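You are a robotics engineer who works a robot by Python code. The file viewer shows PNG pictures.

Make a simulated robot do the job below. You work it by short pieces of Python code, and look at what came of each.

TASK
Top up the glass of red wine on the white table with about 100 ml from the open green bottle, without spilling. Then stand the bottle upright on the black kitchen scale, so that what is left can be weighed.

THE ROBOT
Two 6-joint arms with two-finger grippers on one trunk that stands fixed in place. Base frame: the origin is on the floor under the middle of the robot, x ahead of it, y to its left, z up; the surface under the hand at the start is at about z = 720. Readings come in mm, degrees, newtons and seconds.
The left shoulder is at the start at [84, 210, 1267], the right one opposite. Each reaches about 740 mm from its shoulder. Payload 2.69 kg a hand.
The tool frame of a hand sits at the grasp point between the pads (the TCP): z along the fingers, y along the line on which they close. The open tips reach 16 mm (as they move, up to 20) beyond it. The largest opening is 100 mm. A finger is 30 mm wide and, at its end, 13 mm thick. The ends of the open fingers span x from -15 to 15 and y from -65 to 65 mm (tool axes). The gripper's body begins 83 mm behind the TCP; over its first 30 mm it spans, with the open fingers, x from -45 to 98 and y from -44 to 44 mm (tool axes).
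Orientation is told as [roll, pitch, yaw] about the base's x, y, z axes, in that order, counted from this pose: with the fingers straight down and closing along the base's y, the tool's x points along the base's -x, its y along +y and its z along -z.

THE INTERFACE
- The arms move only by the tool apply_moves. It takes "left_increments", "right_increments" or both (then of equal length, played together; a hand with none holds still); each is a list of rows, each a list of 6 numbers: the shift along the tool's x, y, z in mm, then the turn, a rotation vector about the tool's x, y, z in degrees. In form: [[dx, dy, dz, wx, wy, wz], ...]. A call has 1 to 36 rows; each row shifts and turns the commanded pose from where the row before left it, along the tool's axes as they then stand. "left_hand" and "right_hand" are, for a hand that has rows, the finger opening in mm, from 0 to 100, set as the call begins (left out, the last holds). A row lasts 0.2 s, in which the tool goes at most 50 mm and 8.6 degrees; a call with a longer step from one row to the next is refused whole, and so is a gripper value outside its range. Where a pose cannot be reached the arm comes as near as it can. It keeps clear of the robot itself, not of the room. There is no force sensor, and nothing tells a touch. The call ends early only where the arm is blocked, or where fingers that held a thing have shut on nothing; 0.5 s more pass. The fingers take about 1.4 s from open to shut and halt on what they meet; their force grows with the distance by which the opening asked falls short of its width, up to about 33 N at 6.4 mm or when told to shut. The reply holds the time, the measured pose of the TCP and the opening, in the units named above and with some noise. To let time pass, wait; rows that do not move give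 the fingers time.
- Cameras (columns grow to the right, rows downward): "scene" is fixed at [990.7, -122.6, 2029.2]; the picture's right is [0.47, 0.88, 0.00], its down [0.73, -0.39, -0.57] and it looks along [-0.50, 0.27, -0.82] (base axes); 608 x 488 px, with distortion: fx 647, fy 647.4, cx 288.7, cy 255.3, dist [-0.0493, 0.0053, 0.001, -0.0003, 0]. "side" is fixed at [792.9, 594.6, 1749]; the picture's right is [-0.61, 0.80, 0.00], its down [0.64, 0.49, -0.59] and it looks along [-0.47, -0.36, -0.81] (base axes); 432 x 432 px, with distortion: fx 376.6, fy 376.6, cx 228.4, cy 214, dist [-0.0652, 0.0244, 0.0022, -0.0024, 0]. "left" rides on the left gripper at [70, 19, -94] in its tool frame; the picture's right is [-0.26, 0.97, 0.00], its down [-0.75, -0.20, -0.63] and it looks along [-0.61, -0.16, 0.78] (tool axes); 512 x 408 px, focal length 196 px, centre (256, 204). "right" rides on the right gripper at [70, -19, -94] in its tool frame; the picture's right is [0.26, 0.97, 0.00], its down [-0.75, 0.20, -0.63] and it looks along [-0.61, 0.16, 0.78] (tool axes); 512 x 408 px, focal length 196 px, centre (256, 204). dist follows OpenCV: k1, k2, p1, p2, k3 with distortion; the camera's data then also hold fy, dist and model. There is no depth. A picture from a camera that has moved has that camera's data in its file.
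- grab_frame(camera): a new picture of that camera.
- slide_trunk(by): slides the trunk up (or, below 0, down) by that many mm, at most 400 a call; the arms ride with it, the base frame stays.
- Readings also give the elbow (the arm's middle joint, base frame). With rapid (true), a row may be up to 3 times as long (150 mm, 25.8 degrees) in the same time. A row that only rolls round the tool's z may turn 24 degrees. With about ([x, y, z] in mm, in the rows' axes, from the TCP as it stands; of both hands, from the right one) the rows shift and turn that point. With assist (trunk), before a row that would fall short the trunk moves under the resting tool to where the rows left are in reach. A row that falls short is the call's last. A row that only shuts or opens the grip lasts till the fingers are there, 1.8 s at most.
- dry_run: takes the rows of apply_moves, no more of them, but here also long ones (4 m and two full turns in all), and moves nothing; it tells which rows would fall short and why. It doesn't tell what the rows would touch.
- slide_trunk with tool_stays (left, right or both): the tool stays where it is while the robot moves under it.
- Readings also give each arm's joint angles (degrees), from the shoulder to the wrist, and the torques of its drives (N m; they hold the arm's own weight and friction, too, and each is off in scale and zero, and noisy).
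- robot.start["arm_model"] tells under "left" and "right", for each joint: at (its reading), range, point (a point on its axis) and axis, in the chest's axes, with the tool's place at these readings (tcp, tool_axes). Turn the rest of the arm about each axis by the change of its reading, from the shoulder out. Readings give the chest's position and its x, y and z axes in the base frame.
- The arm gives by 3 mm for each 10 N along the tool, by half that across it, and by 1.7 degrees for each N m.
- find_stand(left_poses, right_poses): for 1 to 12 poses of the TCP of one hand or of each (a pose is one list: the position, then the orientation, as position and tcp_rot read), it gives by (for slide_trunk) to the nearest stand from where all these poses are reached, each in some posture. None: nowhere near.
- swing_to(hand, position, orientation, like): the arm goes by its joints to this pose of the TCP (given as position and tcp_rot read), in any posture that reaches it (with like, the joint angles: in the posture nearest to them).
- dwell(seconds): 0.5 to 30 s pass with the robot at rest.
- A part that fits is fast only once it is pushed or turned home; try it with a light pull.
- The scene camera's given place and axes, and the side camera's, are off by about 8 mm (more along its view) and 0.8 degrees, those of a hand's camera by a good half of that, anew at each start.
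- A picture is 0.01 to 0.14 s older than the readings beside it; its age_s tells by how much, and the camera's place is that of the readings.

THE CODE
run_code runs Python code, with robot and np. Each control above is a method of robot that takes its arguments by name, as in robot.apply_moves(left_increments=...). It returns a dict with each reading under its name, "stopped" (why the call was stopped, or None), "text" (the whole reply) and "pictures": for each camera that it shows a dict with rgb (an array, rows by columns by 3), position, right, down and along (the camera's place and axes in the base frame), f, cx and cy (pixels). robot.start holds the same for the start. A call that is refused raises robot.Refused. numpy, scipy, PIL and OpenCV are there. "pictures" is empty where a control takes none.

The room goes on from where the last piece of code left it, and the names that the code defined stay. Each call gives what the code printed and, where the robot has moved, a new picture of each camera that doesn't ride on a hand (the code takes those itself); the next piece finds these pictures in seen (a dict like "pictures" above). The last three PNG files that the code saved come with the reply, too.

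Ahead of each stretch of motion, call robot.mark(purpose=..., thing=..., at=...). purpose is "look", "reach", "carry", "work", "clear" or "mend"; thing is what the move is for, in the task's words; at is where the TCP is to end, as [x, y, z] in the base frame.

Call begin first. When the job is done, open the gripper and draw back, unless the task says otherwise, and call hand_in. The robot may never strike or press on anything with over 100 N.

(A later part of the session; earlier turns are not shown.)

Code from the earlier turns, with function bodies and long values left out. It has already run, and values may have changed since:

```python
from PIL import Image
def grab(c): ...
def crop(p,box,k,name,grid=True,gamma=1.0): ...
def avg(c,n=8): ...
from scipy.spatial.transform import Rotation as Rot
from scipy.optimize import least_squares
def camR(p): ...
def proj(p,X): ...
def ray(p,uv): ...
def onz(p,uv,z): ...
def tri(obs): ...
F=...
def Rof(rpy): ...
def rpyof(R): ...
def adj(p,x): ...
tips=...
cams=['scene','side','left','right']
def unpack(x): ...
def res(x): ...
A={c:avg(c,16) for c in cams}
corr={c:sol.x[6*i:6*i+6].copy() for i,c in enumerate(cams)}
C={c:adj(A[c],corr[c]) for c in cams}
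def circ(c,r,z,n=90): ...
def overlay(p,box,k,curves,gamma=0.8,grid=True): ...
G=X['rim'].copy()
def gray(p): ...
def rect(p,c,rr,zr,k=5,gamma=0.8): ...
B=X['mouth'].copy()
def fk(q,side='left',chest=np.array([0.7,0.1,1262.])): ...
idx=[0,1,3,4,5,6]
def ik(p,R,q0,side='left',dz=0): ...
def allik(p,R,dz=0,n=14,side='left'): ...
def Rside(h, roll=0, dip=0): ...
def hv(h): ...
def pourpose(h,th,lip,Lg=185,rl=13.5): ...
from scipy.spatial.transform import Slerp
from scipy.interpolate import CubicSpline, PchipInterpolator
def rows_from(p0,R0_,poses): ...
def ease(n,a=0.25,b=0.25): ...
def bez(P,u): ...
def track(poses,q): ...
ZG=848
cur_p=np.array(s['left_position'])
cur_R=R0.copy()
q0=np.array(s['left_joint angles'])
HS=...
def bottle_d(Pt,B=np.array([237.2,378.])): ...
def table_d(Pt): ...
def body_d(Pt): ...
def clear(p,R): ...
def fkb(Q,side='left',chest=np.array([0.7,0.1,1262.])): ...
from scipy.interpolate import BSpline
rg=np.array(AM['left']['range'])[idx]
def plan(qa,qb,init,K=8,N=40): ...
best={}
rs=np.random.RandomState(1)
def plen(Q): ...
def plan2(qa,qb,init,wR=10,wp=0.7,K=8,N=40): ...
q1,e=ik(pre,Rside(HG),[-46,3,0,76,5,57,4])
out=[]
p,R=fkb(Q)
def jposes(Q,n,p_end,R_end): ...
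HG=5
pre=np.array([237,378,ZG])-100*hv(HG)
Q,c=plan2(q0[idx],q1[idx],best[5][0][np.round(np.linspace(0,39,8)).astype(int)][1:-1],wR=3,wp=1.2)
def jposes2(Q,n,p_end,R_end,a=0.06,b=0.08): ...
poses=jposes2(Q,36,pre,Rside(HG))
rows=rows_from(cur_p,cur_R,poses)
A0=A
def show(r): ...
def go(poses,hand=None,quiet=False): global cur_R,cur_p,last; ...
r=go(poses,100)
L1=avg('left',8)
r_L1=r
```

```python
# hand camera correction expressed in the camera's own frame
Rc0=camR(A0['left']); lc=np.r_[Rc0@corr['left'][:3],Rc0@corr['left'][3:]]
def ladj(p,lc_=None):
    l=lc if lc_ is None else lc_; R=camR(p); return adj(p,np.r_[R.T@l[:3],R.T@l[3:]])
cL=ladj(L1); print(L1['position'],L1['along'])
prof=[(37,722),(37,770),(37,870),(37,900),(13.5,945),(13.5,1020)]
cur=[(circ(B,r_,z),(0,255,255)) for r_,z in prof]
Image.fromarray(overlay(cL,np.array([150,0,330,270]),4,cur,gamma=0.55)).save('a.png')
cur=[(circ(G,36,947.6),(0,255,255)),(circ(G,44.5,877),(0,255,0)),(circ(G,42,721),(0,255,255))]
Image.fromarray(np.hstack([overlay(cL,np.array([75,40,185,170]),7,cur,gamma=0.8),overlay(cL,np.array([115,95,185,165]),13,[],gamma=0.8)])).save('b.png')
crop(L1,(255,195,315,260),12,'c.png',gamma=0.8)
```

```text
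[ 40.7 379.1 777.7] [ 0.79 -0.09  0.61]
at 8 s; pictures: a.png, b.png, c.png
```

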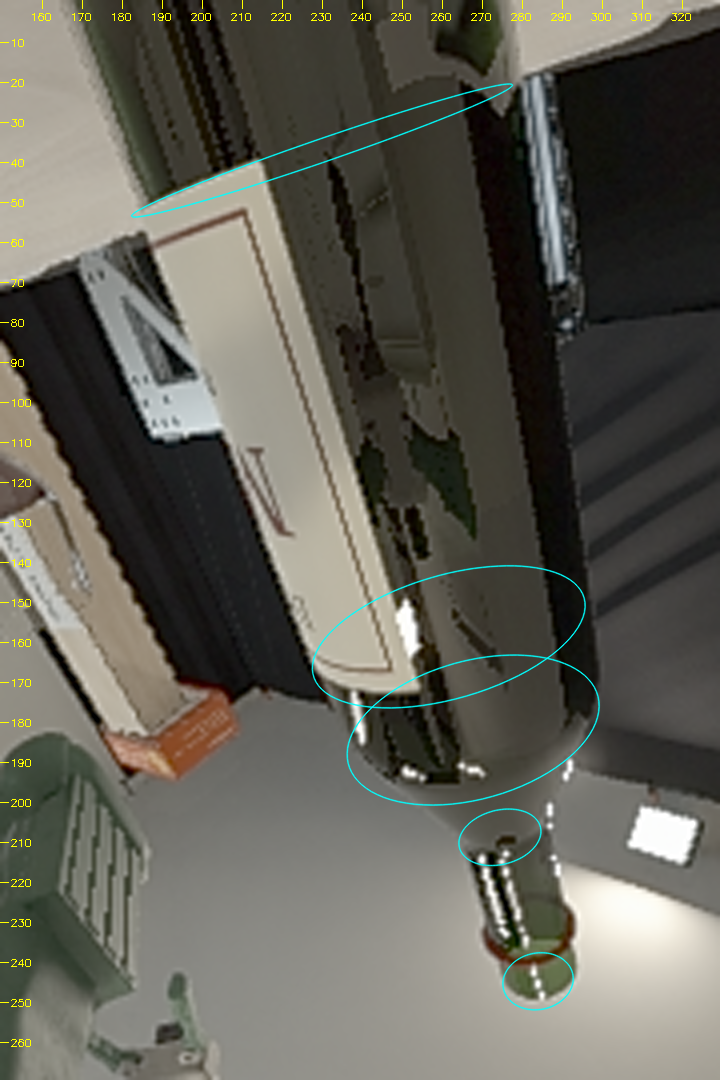

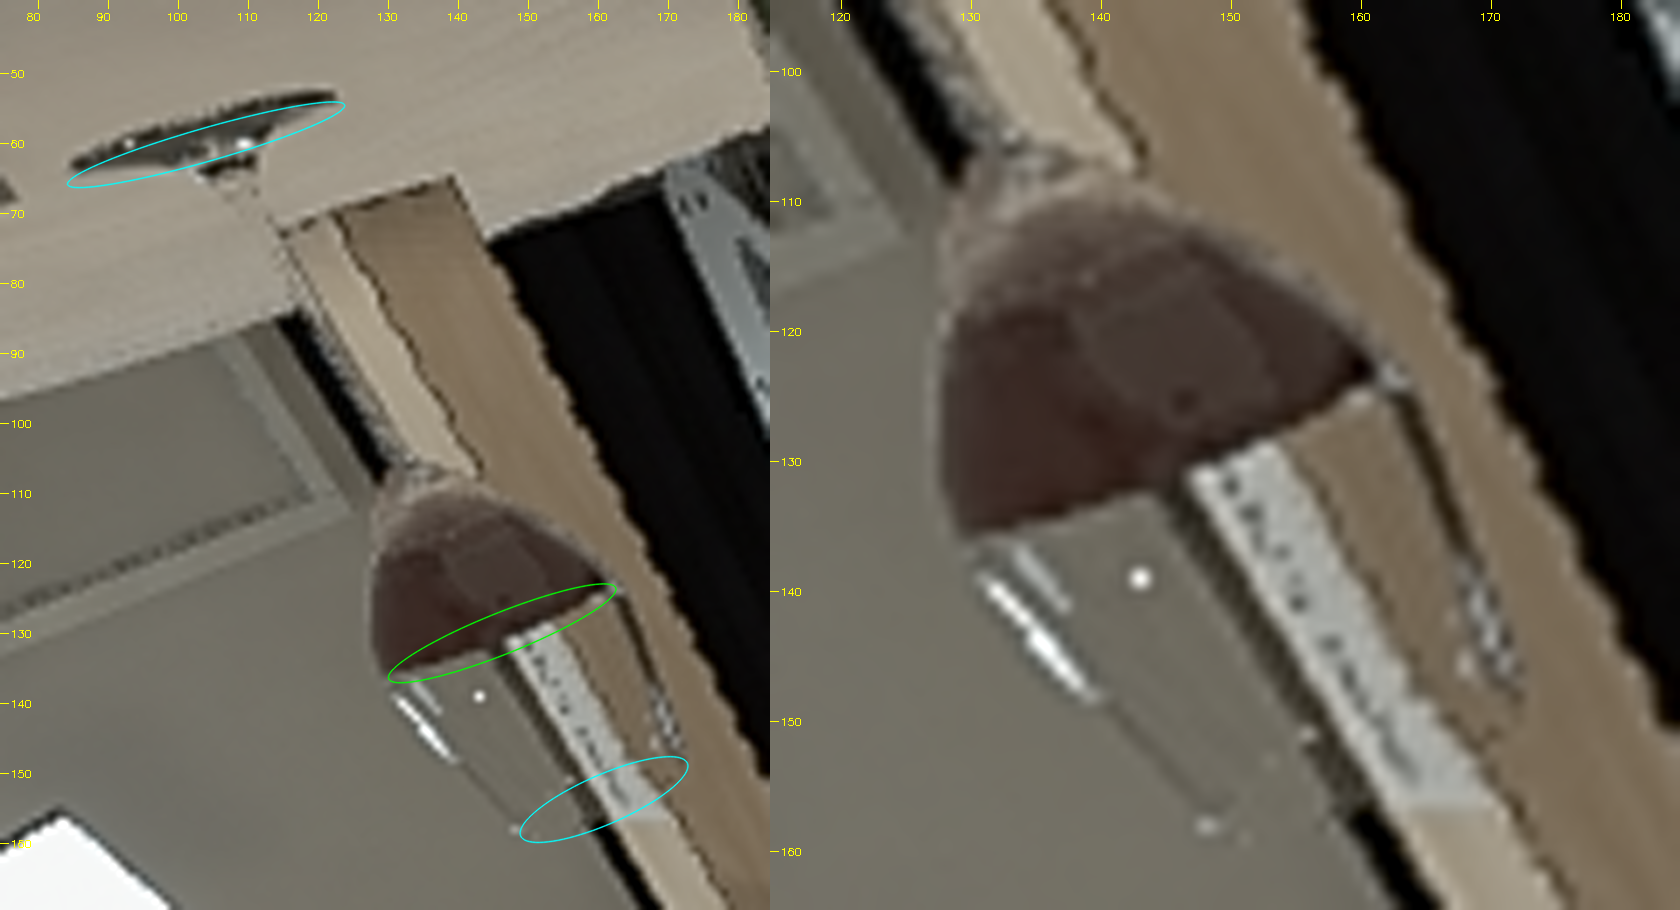

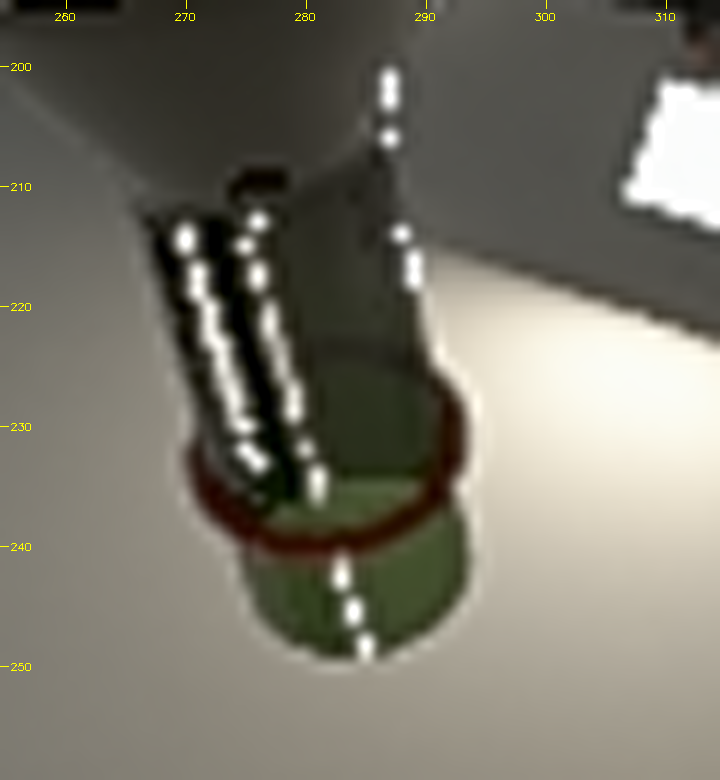

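```python
S1=avg('scene',8);D1=avg('side',8)
V={'scene':('scene',A0['scene']),'side':('side',A0['side']),'left':('left',A0['left']),'right':('right',A0['right']),'L1':('left',L1)}
F['mouth']['L1']=(284.1,242.3);F['foot']['L1']=(103.7,58.2);F['rim']['L1']=(160.5,153)
def BA(extra=None):
    names=list(F)
    def unpack(x):
        Cc={k:ladj(p,x[6*cams.index(c):6*cams.index(c)+6]) for k,(c,p) in V.items()}
        return Cc,{k:x[24+3*i:27+3*i] for i,k in enumerate(names)},x[-3:]
    def res(x):
        C,X,(zt,ty,tz)=unpack(x); r=[]
        for i,c in enumerate(cams):
            sp,sr=(6,0.55) if i<2 else (3,0.35)
            r+=list(x[6*i:6*i+3]/sp)+list(x[6*i+3:6*i+6]/sr)
        for k,v in F.items():
            for c,uv in v.items(): r+=list((proj(C[c],X[k])[0]-uv)/(1.0 if k in('foot','clip1','clip2','clip3','btn') else 0.5))
        for c,t,R,sd,uv in tips: r+=list((proj(C[c],t+R@[0,sd*ty,tz])[0]-uv)/1.2)
        r+=[(zt-720)/5,(ty-57)/3,(tz-13)/3]
        r+=[(X['foot'][2]-zt-1.5)/1.5,(X['corner'][2]-zt)/2,(X['cap'][2]-zt-9)/4,(X['clip1'][2]-X['clip2'][2])/1,(X['clip1'][2]-X['clip3'][2])/1,(X['clip1'][2]-zt-2)/2,
            (X['disp'][2]-X['logo'][2])/.5,(X['disp'][2]-X['btn'][2])/1]
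        r+=list((X['foot'][:2]-X['rim'][:2])/0.5)
        if extra: r+=list(extra(C,X))
        return np.array(r)
    x0=np.r_[np.zeros(24),np.concatenate([tri([(V[c][1],uv) for c,uv in F[k].items()])[0] for k in names]),720,57,13]
    so=least_squares(res,x0); C,X,ex=unpack(so.x); sd=np.sqrt(np.diag(np.linalg.inv(so.jac.T@so.jac)))
    print(so.cost*2,len(so.fun)-len(x0),ex); print(so.x[:24].reshape(4,6))
    for i,k in enumerate(names): print(k,X[k],sd[24+3*i:27+3*i])
    return C,X,{c:so.x[6*i:6*i+6] for i,c in enumerate(cams)}
F['clip1']['L1']=(75.5,66.3)
C,X,LC=BA()
B=X['mouth'];G=X['rim']
a=rect(C['L1'],B,50,(740,1040),3.4,1.0)
Image.fromarray(np.hstack([np.clip(a.astype(float)*g,0,255).astype(np.uint8) for g in (1.5,3.5)])).save('a.png')
p1=np.array(r_L1['left_position']);R1=Rof(r_L1['left_tcp_rot'])
tp=[(np.array([p1+R1@[sx*15,sy*58,10.5] for sx in(-1,1)]),(255,0,0)) for sy in(-1,1)]
Image.fromarray(np.hstack([overlay(ladj(S1,LC['scene']),np.array([255,150,335,230]),8,tp),overlay(ladj(D1,LC['side']),np.array([270,160,350,240]),8,tp)])).save('b.png')
```

```text
21.206821351346484 57 [719.3   58.29  11.45]
[[-7.21 -1.26 -4.24  0.48  0.28 -0.22]
 [ 2.45  2.99  1.39  0.19 -0.16  0.04]
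 [ 0.98  0.74  2.56  0.11 -0.05 -0.36]
 [ 1.63  0.78  1.56 -0.34 -0.02  0.06]]
mouth [ 238.1   378.81 1018.47] [2.22 1.42 3.05]
rim [603.84  97.55 947.52] [1.23 1.5  2.13]
foot [603.85  97.53 719.7 ] [1.32 1.59 2.6 ]
disp [203.66 535.53 739.1 ] [2.89 2.47 4.06]
logo [327.11 659.67 739.11] [2.59 2.79 4.07]
btn [240.96 497.14 739.14] [3.35 2.92 4.15]
clip1 [537.86  71.28 723.09] [2.06 2.15 2.5 ]
clip2 [ 93.05 515.07 723.17] [3.31 3.1  2.69]
clip3 [150.93 765.67 723.1 ] [3.33 3.6  2.69]
cap [528.87 811.4  730.87] [1.96 3.91 4.03]
corner [-56.71 611.14 718.7 ] [3.32 2.95 3.19]
at 8 s; pictures: a.png, b.png
```

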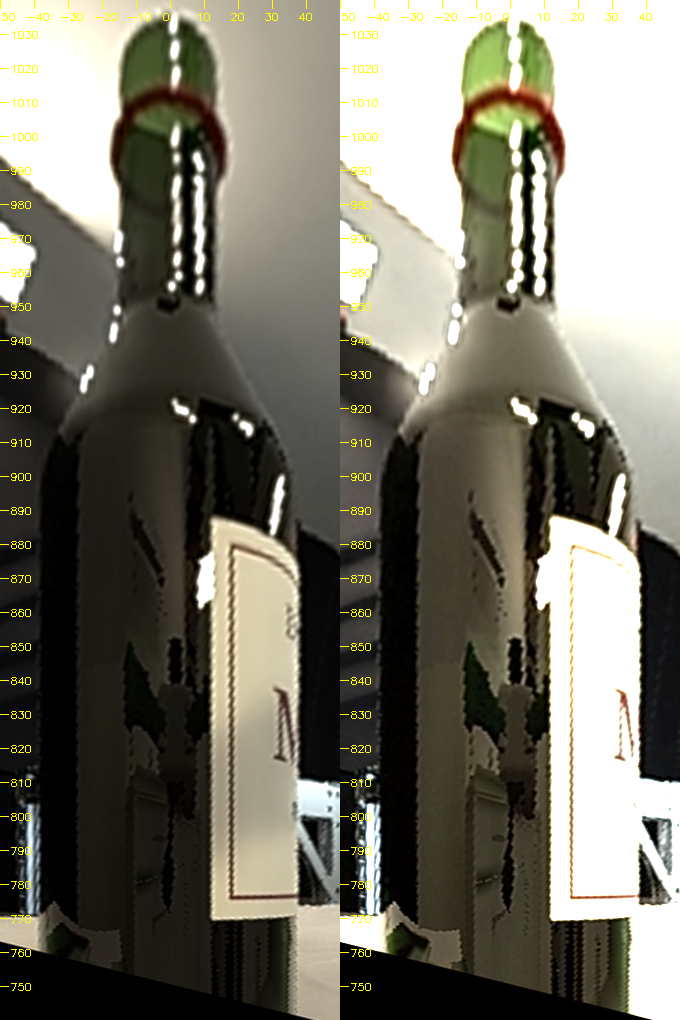

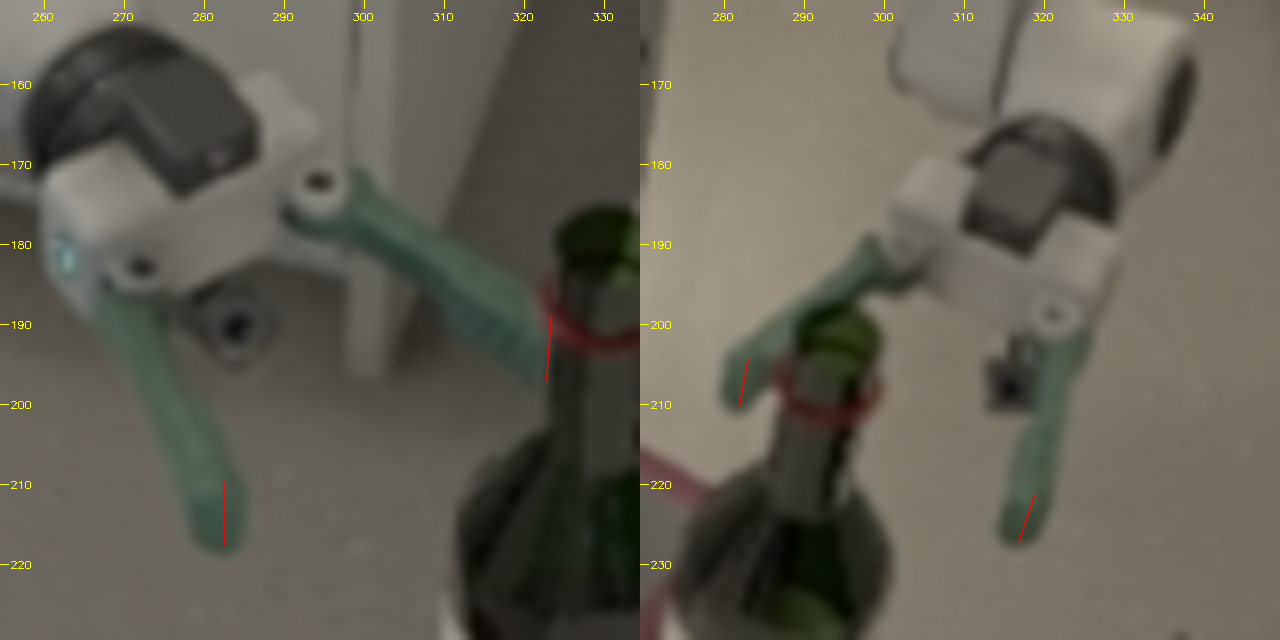

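```python
Image.fromarray(np.hstack([crop(L1,(130,175,200,275),9,None,gamma=0.6),crop(L1,(325,130,395,230),9,None,gamma=0.6)])).save('a.png')
def tool_ray(cp,uv,p,R):
    o,d=ray(cp,uv); return R.T@(o-p),R.T@d
for uv in [(169,194),(165,222),(185,214),(183,246)]:
    o,d=tool_ray(C['L1'],uv,p1,R1); print(uv,[ (o+d*(x-o[0])/d[0]).round(1) for x in (12,-12)])
```

```text
(169, 194) [array([ 12. , -51.3,   7. ]), array([-12. , -81.7,  49.2])]
(165, 222) [array([ 12. , -43.1, -20. ]), array([-12. , -70. ,  10.7])]
(185, 214) [array([ 12. , -32.9, -16.7]), array([-12. , -55.4,  15.3])]
(183, 246) [array([ 12. , -26.9, -38.6]), array([-12. , -46.9, -15.9])]
at 8 s; pictures: a.png
```

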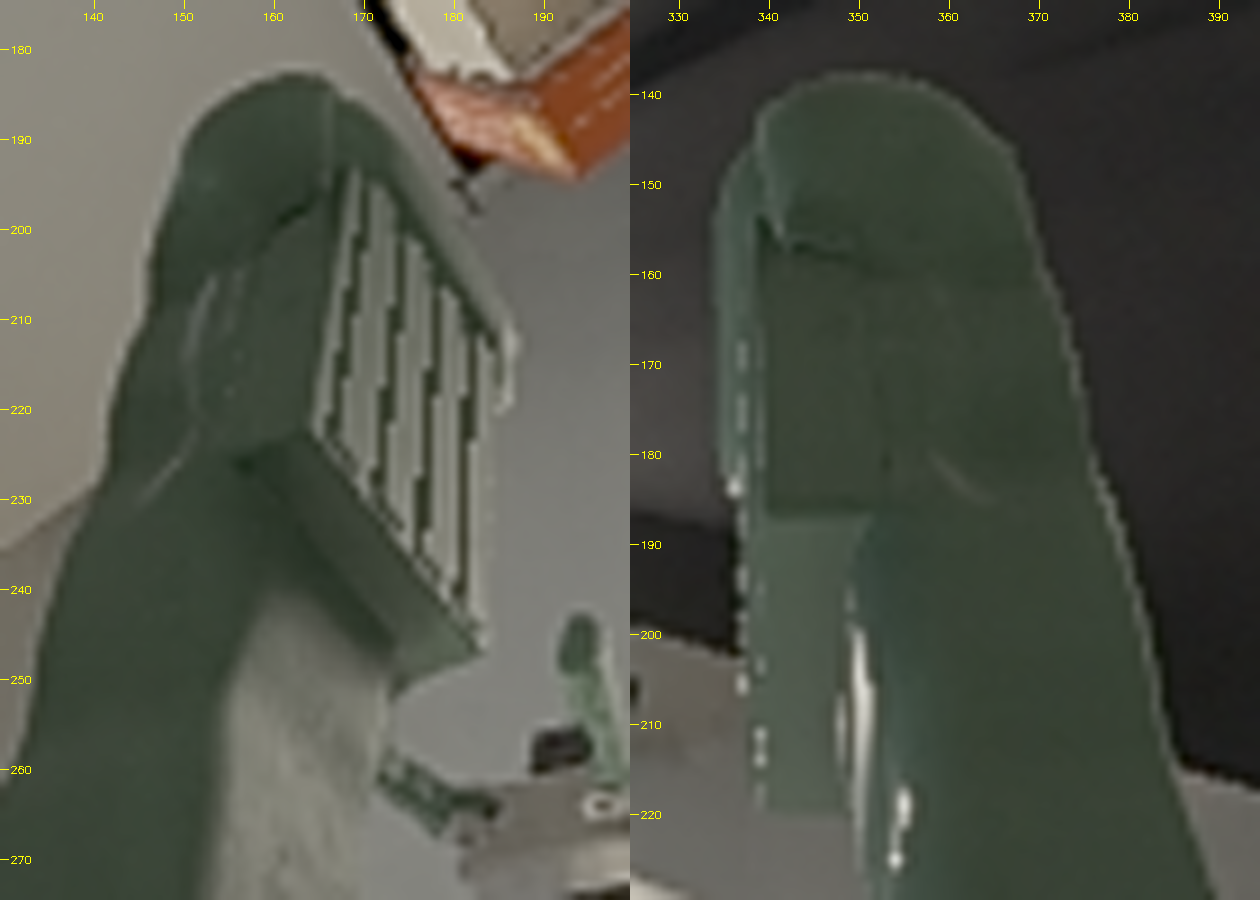

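```python
def line(p1_,R1_,n,a=0.3,b=0.4):
    sl=Slerp([0,1],Rot.from_matrix([cur_R,R1_]))
    return [(cur_p+(np.array(p1_)-cur_p)*u,sl(u).as_matrix()) for u in np.clip(ease(n,a,b),0,1)]
tgt=np.array([238.1,378.8,846.])+[0.5,0.9,0]
robot.mark(purpose='reach',thing='open green bottle',at=tgt.tolist())
r=go(line(tgt,Rside(HG),7))
L2=avg('left',4);r_L2=r
prof=[(37.6,770),(37.6,872),(37.6,897),(14,939),(14,1018.5)]
Image.fromarray(overlay(ladj(L2,LC['left']),np.array([0,0,512,408]),2,[(circ(B,r_,z),(0,255,255)) for r_,z in prof],gamma=0.6,grid=False)).save('a.png')
```

```text
time: 9.5
left_position: [238.2, 381.2, 847.0]
left_tcp_rot: [162.1, -89.7, -157.1]
left_width: 99.6
left_joint angles: [-37.7, 11.6, 0.0, 78.6, 2.0, 48.1, 11.3]
left_joint torques: [-3.8, 3.86, 0.08, 3.21, -0.48, 0.93, 0.1]
left_elbow: [-96.8, 256.8, 1024.8]
right_position: [526.7, 1.8, 1286.2]
right_tcp_rot: [0.0, 0.0, 0.1]
right_width: 100.0
right_joint angles: [116.3, 7.9, 0.0, 2.9, -156.7, 114.4, -161.0]
right_joint torques: [13.51, 6.8, 1.36, 3.78, 1.06, 0.04, 0.05]
right_elbow: [327.4, -114.5, 1417.7]
left joints allow a turn about the tool's z of: [180.0, -160.0]
trunk travel left (down, up): [-818.0, 122.0]
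chest position: [0.6, 0.0, 1262.4]
chest axes: [[1.0, 0.0, -0.0001], [0.0, 1.0, -0.0001], [0.0001, 0.0001, 1.0]]
cmd [238.6 379.7 846. ] roterr [ 0.12 -0.28 -0.  ]
at 9 s; pictures: scene, side, a.png
```

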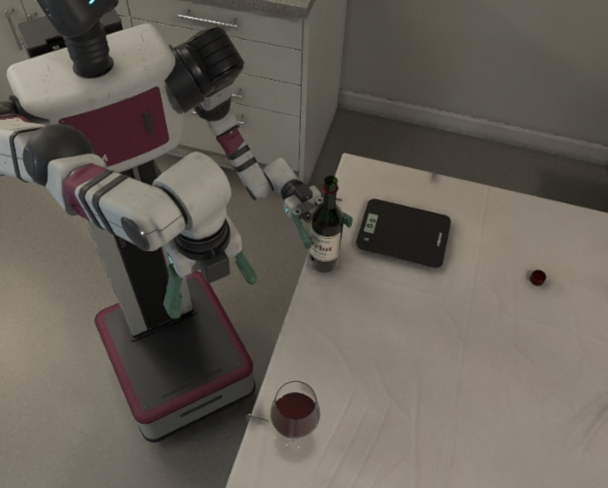

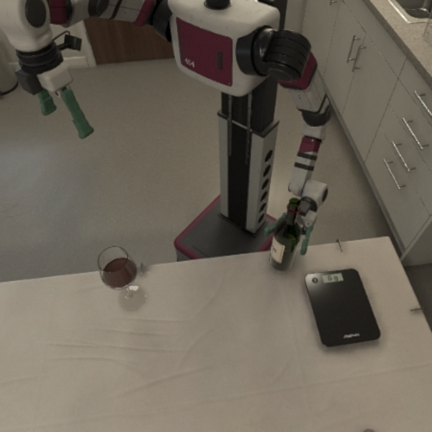

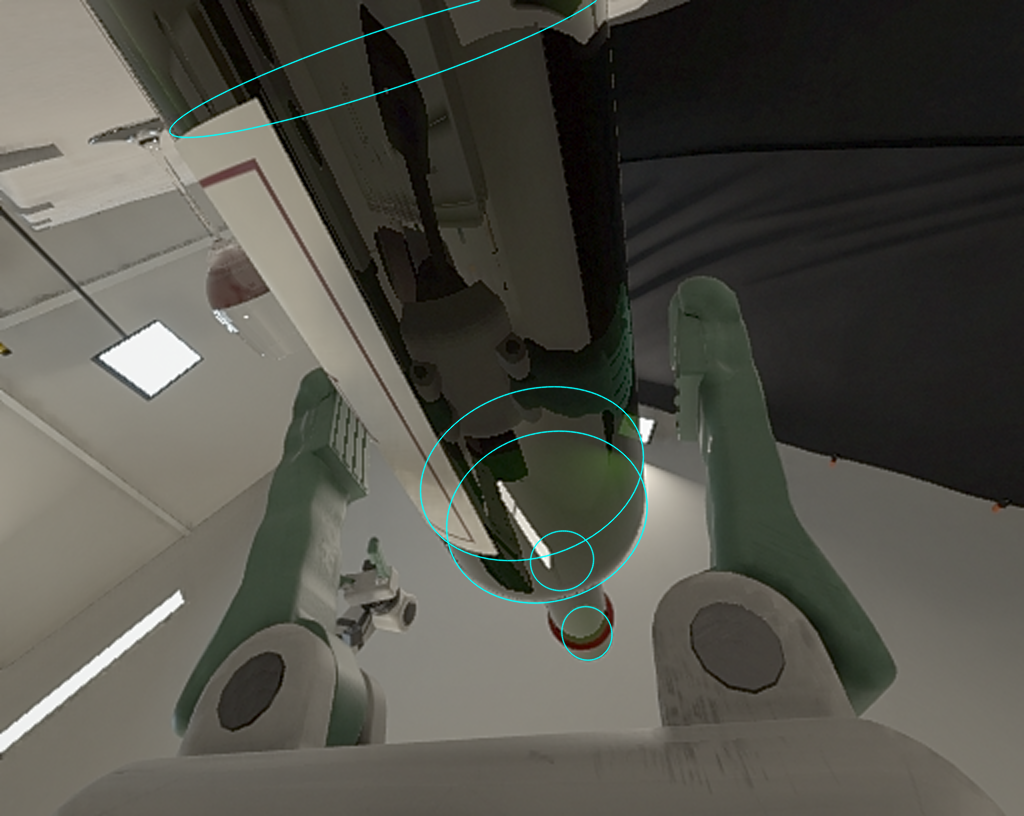

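```python
robot.mark(purpose='reach',thing='open green bottle',at=[238.4,378.5,846])
t2=cur_p+[0,-1.8,0]
r=go([(t2,cur_R)]*5,60)
L3=avg('left',4);r_L3=r
Image.fromarray(overlay(ladj(L3,LC['left']),np.array([0,0,512,408]),2,[(circ(B,r_,z),(0,255,255)) for r_,z in prof],gamma=0.6,grid=False)).save('a.png')
S3=avg('scene',6);D3=avg('side',6)
Image.fromarray(np.hstack([crop(A0['scene'],(315,168,345,200),12,None),crop(S3,(315,168,345,200),12,None),crop(A0['side'],(280,190,310,222),12,None),crop(D3,(280,190,310,222),12,None)])).save('b.png')
```

```text
time: 10.5
left_position: [237.3, 377.8, 846.9]
left_tcp_rot: [179.0, -89.7, -174.0]
left_width: 74.6
left_joint angles: [-37.8, 11.3, 0.0, 78.8, 1.8, 48.0, 11.3]
left_joint torques: [-3.66, 3.54, 0.07, 2.25, -0.77, 0.48, 0.02]
left_elbow: [-96.3, 255.6, 1024.8]
right_position: [526.5, 2.2, 1286.3]
right_tcp_rot: [0.0, 0.0, 0.1]
right_width: 100.0
right_joint angles: [116.3, 7.9, 0.0, 2.9, -156.7, 114.4, -161.0]
right_joint torques: [13.44, 6.83, 1.38, 3.33, 1.04, -0.02, 0.03]
right_elbow: [327.4, -114.5, 1417.7]
left joints allow a turn about the tool's z of: [180.0, -160.0]
trunk travel left (down, up): [-818.0, 122.0]
chest position: [0.4, 0.3, 1262.4]
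chest axes: [[1.0, 0.0002, 0.0001], [-0.0002, 1.0, -0.0003], [-0.0001, 0.0003, 1.0]]
cmd [238.6 377.9 846. ] roterr [ 0.03 -0.3   0.  ]
at 11 s; pictures: scene, side, a.png, b.png
```

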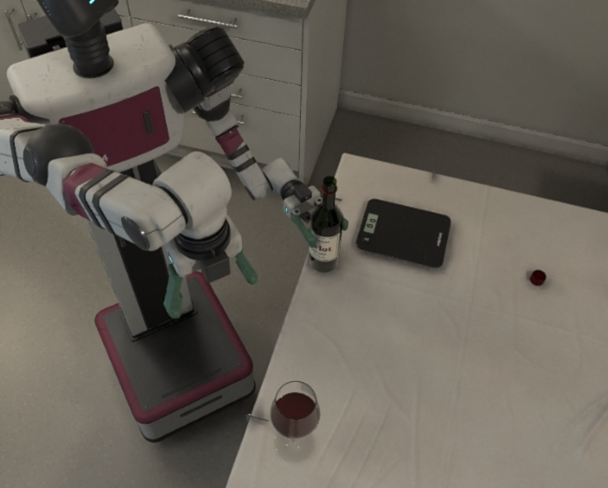

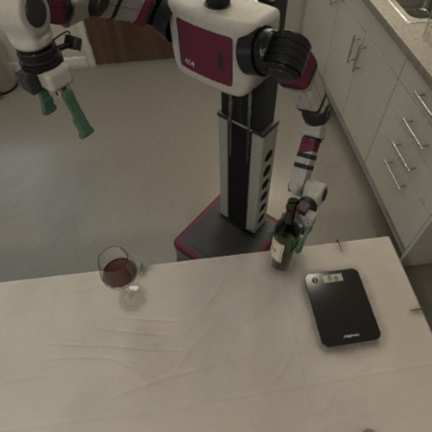

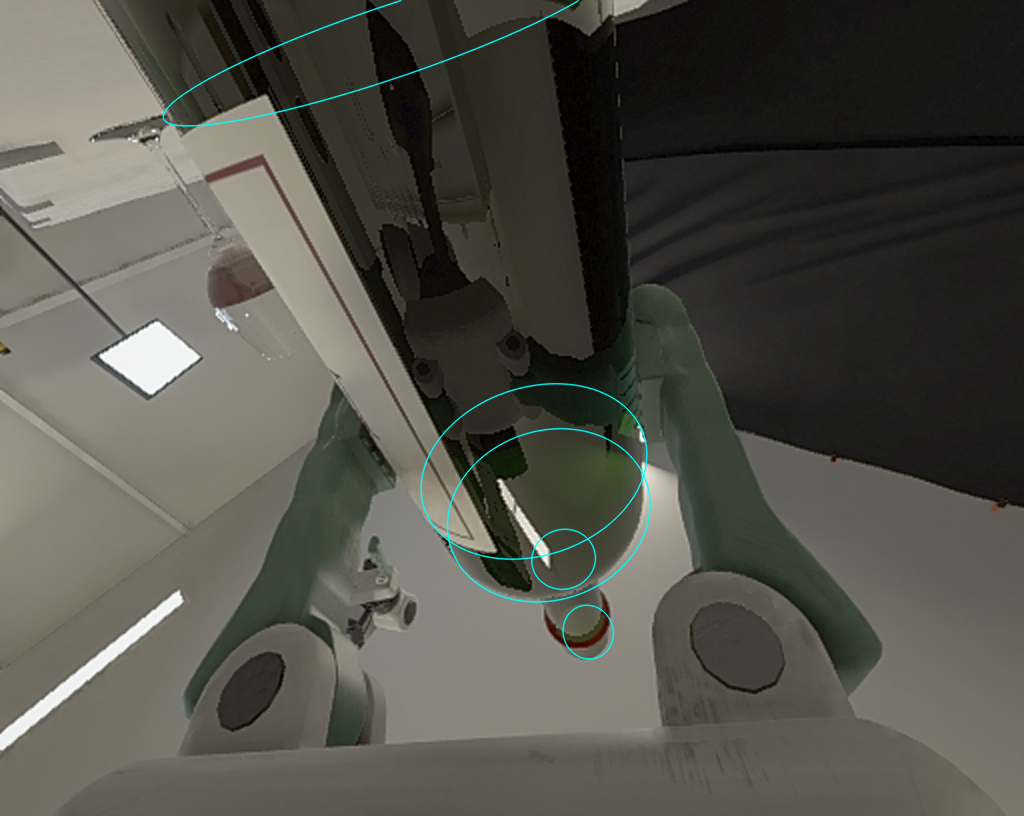

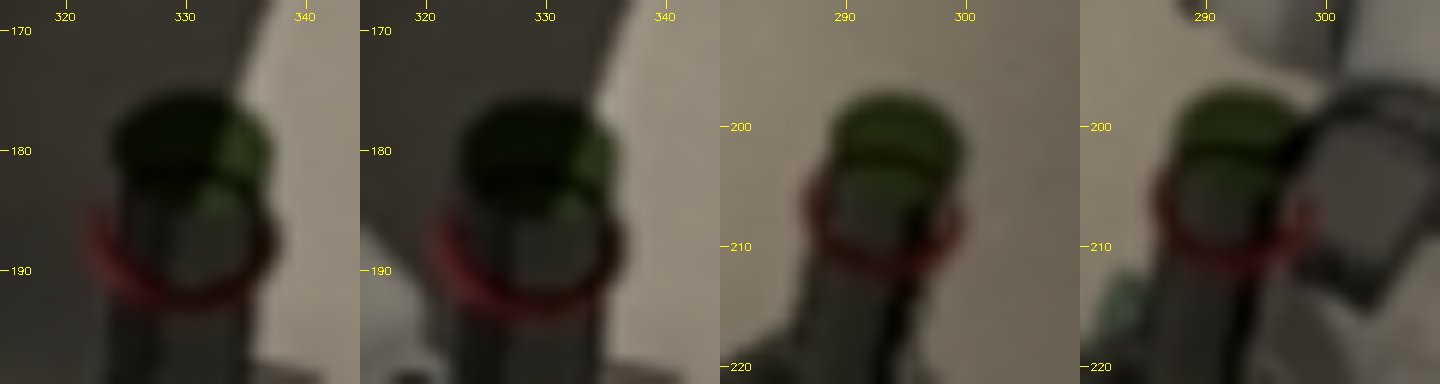

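```python
def Vret(th,head=0,rb=34.6,rn=11):
    zz=np.arange(8,299,0.5)+.25; rr=np.interp(zz,[0,178,220,299],[rb,rb,rn,rn]); t=np.radians(th)
    # height relative to lip: (z-299)cos t + (u+rn) sin t <= head
    u=(head+(299-zz)*np.cos(t))/np.sin(t)-rn; c=np.clip(u/rr,-1,1)
    return (rr**2*(np.arcsin(c)+c*np.sqrt(1-c*c)+np.pi/2)).sum()*.5/1000
for th in [60,65,70,74,76,78,80,82,83,84,85,86,87,88,89,90,92]: print(th,[round(Vret(th,h)) for h in (0,3,6,10)])
HP=-18; LG=171.6; RL=14
pG=np.array(r_L3['left_position']); RG=Rof(r_L3['left_tcp_rot']); cmdG=cur_p.copy()
ev=hv(HP+90)   # from the glass towards the hand
def ppose(th,back,zl,h=HP):
    return pourpose(h,th,np.r_[G[:2]+back*ev[:2],zl],LG,RL)
for a in [(55,45,1010),(65,25,990),(75,14,977),(85,12,970)]: print(a,ppose(*a)[0])
```

```text
60 [737, 739, 741, 743]
65 [735, 738, 740, 742]
70 [733, 736, 739, 741]
74 [718, 729, 736, 741]
76 [701, 716, 728, 738]
78 [674, 695, 713, 730]
80 [632, 661, 686, 713]
82 [566, 605, 640, 680]
83 [526, 567, 607, 654]
84 [483, 526, 568, 621]
85 [438, 482, 526, 582]
86 [392, 437, 481, 540]
87 [346, 390, 436, 496]
88 [299, 344, 389, 450]
89 [254, 297, 342, 404]
90 [210, 251, 296, 357]
92 [128, 164, 205, 264]
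(55, 45, 1010) [663.67 281.67 923.04]
(65, 25, 990) [661.46 274.86 930.17]
(75, 14, 977) [660.51 271.95 946.11]
(85, 12, 970) [660.75 272.7  968.99]
at 11 s; pictures: none, as the robot has not moved
```

```python
pE,RE=ppose(66,22,995)
robot.mark(purpose='carry',thing='open green bottle',at=pE.round(0).tolist())
p_a=cur_p+[12,-2,42]
poses=[(bez([cur_p,cur_p+[0,0,25],p_a],u),cur_R) for u in ease(5,0.5,0.3)]
r=go(poses)
L4=avg('left',3);r_L4=r
Image.fromarray(np.hstack([crop(L3,(150,150,350,340),4,None,gamma=0.6),crop(L4,(150,150,350,340),4,None,gamma=0.6)])).save('a.png')
def sm(x): x=np.clip(x,0,1); return x*x*(3-2*x)
n=26; U=ease(n,0.3,0.55); T=(np.arange(n)+1)/n
poses=[(bez([cur_p,cur_p+[90,-10,45],pE+[-150,45,0],pE],u),Rside(HG+(HP-HG)*sm(u*1.25),66*sm((t-0.35)/0.65))) for u,t in zip(U,T)]
q=track(poses,np.array(r['left_joint angles']))
rows=rows_from(cur_p,cur_R,poses)
print(np.linalg.norm(np.array(rows)[:,:3],axis=1).max(),np.linalg.norm(np.array(rows)[:,3:],axis=1).max())
print(robot.dry_run(left_increments=rows_from(cur_p,cur_R,poses+[ppose(75,14,977),ppose(85,12,970),ppose(95,12,968)]))['text'])
```

```text
time: 12.4
left_position: [249.5, 377.3, 887.9]
left_tcp_rot: [-39.5, -90.0, 44.5]
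left_width: 74.6
left_joint angles: [-42.7, 12.2, 0.0, 93.8, 2.5, 37.5, 11.5]
left_joint torques: [-2.65, 3.92, 0.06, 6.72, -0.78, 2.75, 0.08]
left_elbow: [-117.8, 255.7, 1038.2]
right_position: [527.2, 3.3, 1287.0]
right_tcp_rot: [-0.1, 0.0, 0.1]
right_width: 100.0
right_joint angles: [116.3, 7.9, 0.0, 3.0, -156.7, 114.4, -161.0]
right_joint torques: [13.46, 6.7, 1.19, 3.73, 1.01, 0.01, 0.04]
right_elbow: [327.4, -114.5, 1417.7]
left joints allow a turn about the tool's z of: [180.0, -160.0]
trunk travel left (down, up): [-818.0, 122.0]
chest position: [1.3, 2.0, 1260.0]
chest axes: [[1.0, 0.0, -0.0008], [0.0, 1.0, -0.0012], [0.0008, 0.0012, 1.0]]
cmd [250.6 375.9 888. ] roterr [-0. -0. -0.]
[252. 376. 889.] [-42.  12.  94.   2.  37.  12.] dq 1 err 0.0 elb [-114.  254. 1038.] wr [ 48. 358. 889.]
[257. 375. 891.] [-42.  12.  94.   2.  36.  11.] dq 1 err 0.0 elb [-113.  254. 1038.] wr [ 52. 358. 891.]
[264. 374. 894.] [-41.  12.  96.   2.  35.  12.] dq 2 err 0.0 elb [-110.  255. 1036.] wr [ 60. 357. 894.]
[275. 373. 899.] [-40.  12.  97.   2.  32.  12.] dq 2 err 0.0 elb [-106.  256. 1033.] wr [ 71. 357. 899.]
[289. 370. 903.] [-39.  12.  98.   1.  30.  13.] dq 2 err 0.0 elb [-100.  259. 1029.] wr [ 85. 358. 903.]
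[306. 367. 908.] [-37.  13.  98.  -1.  28.  15.] dq 2 err 0.0 elb [ -91.  264. 1024.] wr [101. 360. 908.]
[325. 363. 913.] [-34.  14.  98.  -4.  26.  18.] dq 3 err 0.0 elb [ -79.  270. 1019.] wr [120. 362. 913.]
[346. 359. 918.] [-31.  15.  97.  -7.  25.  22.] dq 4 err 0.0 elb [ -64.  276. 1012.] wr [141. 365. 918.]
[368. 354. 922.] [-28.  16.  95. -11.  24.  26.] dq 5 err 0.0 elb [ -48.  284. 1006.] wr [163. 368. 922.]
[390. 348. 925.] [-24.  17.  93. -16.  24.  31.] dq 5 err 0.0 elb [ -28.  291. 1001.] wr [187. 371. 925.]
[414. 343. 928.] [-20.  18.  90. -20.  24.  34.] dq 5 err 0.0 elb [ -7. 297. 996.] wr [211. 374. 928.]
[438. 336. 930.] [-15.  18.  86. -25.  25.  36.] dq 4 err 0.0 elb [ 16. 302. 993.] wr [237. 376. 930.]
[462. 330. 932.] [-11.  19.  82. -28.  26.  36.] dq 5 err 0.0 elb [ 40. 305. 990.] wr [263. 377. 932.]
[487. 323. 934.] [ -6.  19.  77. -31.  28.  35.] dq 5 err 0.0 elb [ 65. 307. 989.] wr [289. 376. 934.]
[511. 317. 935.] [ -1.  19.  72. -34.  29.  31.] dq 5 err 0.0 elb [ 91. 306. 990.] wr [314. 375. 935.]
[534. 310. 936.] [  3.  19.  67. -35.  30.  26.] dq 5 err 0.0 elb [115. 303. 991.] wr [338. 371. 936.]
[556. 304. 937.] [  8.  18.  62. -35.  31.  20.] dq 6 err 0.0 elb [138. 299. 994.] wr [361. 367. 937.]
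[577. 298. 937.] [ 12.  17.  57. -35.  31.  13.] dq 7 err 0.0 elb [160. 293. 999.] wr [382. 361. 937.]
[596. 292. 938.] [ 16.  16.  52. -34.  32.   6.] dq 8 err 0.0 elb [ 180.  288. 1004.] wr [401. 356. 938.]
[613. 287. 938.] [ 20.  16.  47. -33.  32.  -2.] dq 8 err 0.0 elb [ 199.  282. 1011.] wr [418. 351. 938.]
[627. 283. 938.] [ 23.  15.  42. -31.  33.  -9.] dq 7 err 0.0 elb [ 216.  277. 1018.] wr [432. 346. 938.]
[639. 279. 938.] [ 26.  15.  37. -29.  35. -16.] dq 7 err 0.0 elb [ 232.  272. 1026.] wr [444. 343. 938.]
[649. 277. 938.] [ 29.  14.  33. -28.  36. -22.] dq 6 err 0.0 elb [ 245.  268. 1034.] wr [454. 340. 938.]
[655. 275. 938.] [ 32.  14.  29. -27.  37. -27.] dq 5 err 0.0 elb [ 255.  265. 1041.] wr [460. 338. 938.]
[659. 273. 938.] [ 33.  14.  26. -26.  38. -30.] dq 3 err 0.0 elb [ 262.  262. 1046.] wr [464. 337. 938.]
[661. 273. 938.] [ 34.  14.  25. -25.  39. -31.] dq 1 err 0.0 elb [ 265.  261. 1048.] wr [466. 336. 938.]
25.43964571588953 5.851528473596809
every row is in reach
at 12 s; pictures: scene, side, a.png
```

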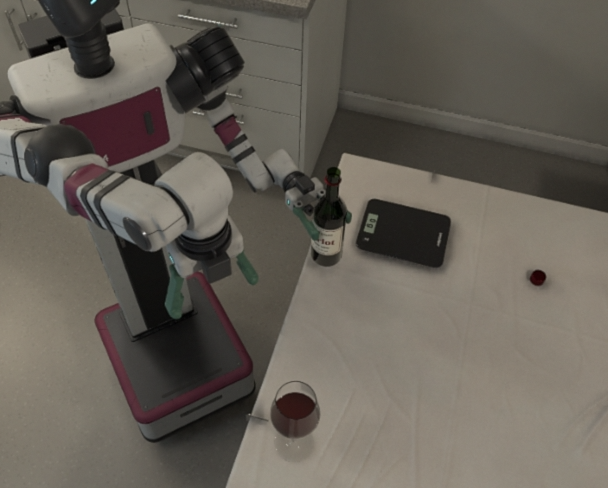

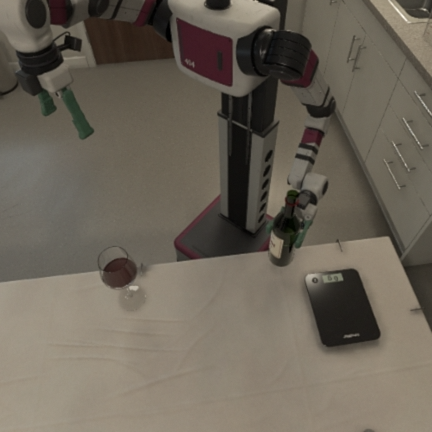

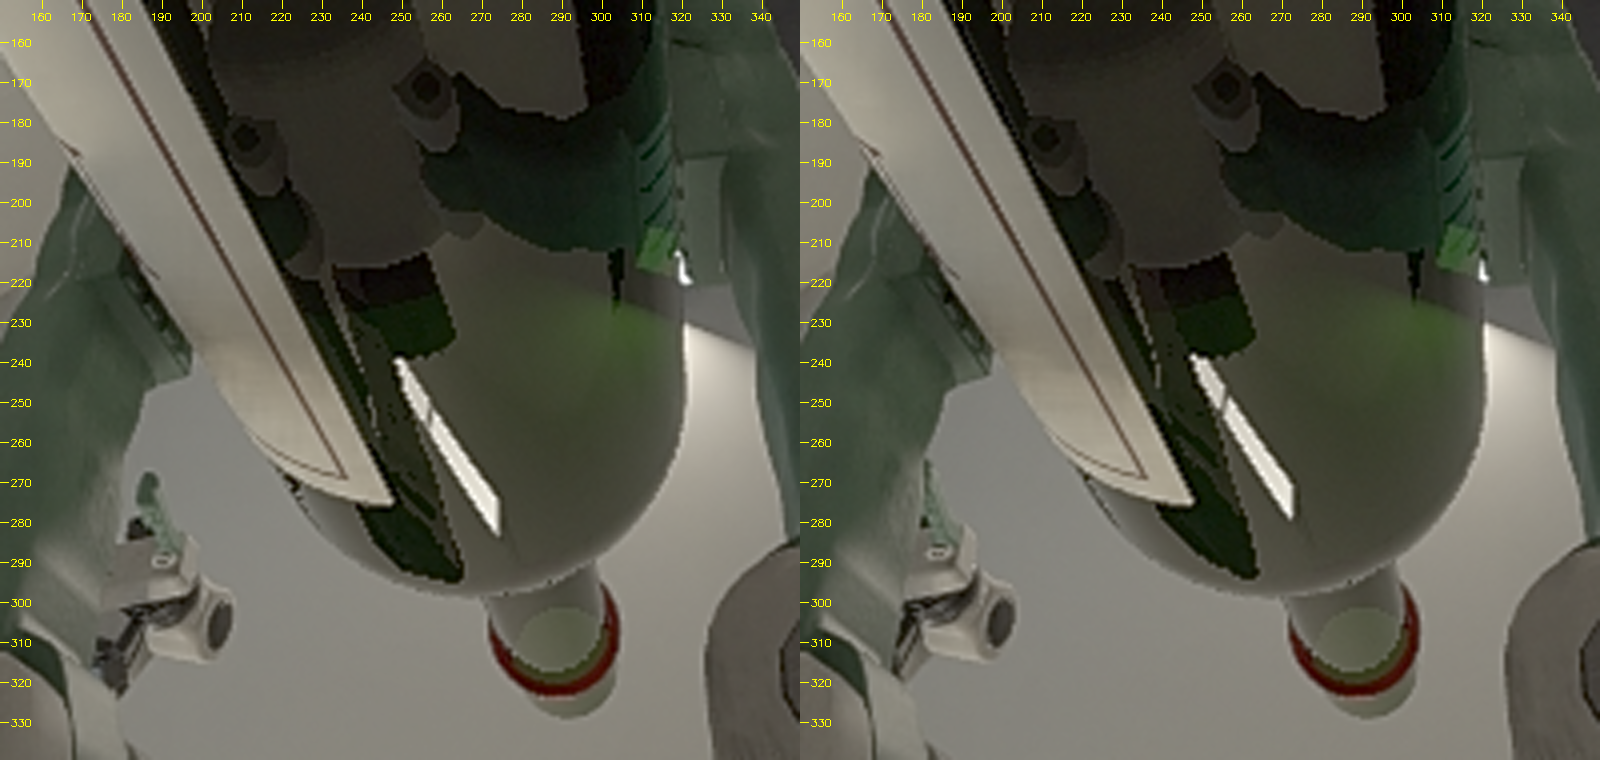

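```python
o,d=tool_ray(ladj(L3,LC['left']),(252,224),pG,RG)
for rb in (34,35.5):
    a_=d[1]**2+d[2]**2;b_=2*(o[1]*d[1]+(o[2]-1)*d[2]);c_=o[1]**2+(o[2]-1)**2-rb**2
    t=(-b_-np.sqrt(b_*b_-4*a_*c_))/2/a_; z=(pG+RG@(o+t*d))[2]; print('level',z,'V',(z-727)*np.pi*rb*rb/1000)
robot.mark(purpose='carry',thing='open green bottle',at=pE.round(0).tolist())
r=go(poses)
L5=avg('left',6);r_L5=r;S5=avg('scene',6);D5=avg('side',6);R5=avg('right',6)
crop(L5,(0,0,512,408),2,'a.png',grid=False,gamma=0.7)
Image.fromarray(np.hstack([crop(S5,(255,340,365,470),6,None,gamma=0.8),crop(D5,(80,225,190,355),6,None,gamma=0.8)])).save('b.png')
crop(R5,(240,90,400,210),6,'c.png',gamma=0.8)
```

```text
level 835.8628124675906 V 395.35501935328585
level 834.4564374734432 V 425.44068281848706
time: 18.7
left_position: [658.7, 274.6, 938.8]
left_tcp_rot: [89.7, -24.4, -107.8]
left_width: 74.6
left_joint angles: [32.1, 14.2, 0.0, 29.1, -27.4, 36.6, -27.9]
left_joint torques: [15.49, 5.88, -0.01, 7.52, -0.22, 2.08, -0.13]
left_elbow: [255.9, 267.8, 1040.6]
right_position: [529.3, 2.8, 1285.0]
right_tcp_rot: [-0.1, 0.1, 0.0]
right_width: 100.0
right_joint angles: [116.1, 7.9, 0.0, 3.3, -156.7, 114.6, -160.9]
right_joint torques: [14.27, 6.87, 1.48, 3.68, 1.01, -0.01, 0.08]
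right_elbow: [334.4, -114.3, 1416.9]
left joints allow a turn about the tool's z of: [140.0, -200.0]
trunk travel left (down, up): [-818.0, 122.0]
chest position: [2.0, 1.5, 1260.0]
chest axes: [[1.0, 0.0, -0.0019], [0.0, 1.0, -0.001], [0.0019, 0.001, 1.0]]
cmd [660.84 272.98 937.99] roterr [-0.3   0.38  0.08]
at 19 s; pictures: scene, side, a.png, b.png, c.png
```

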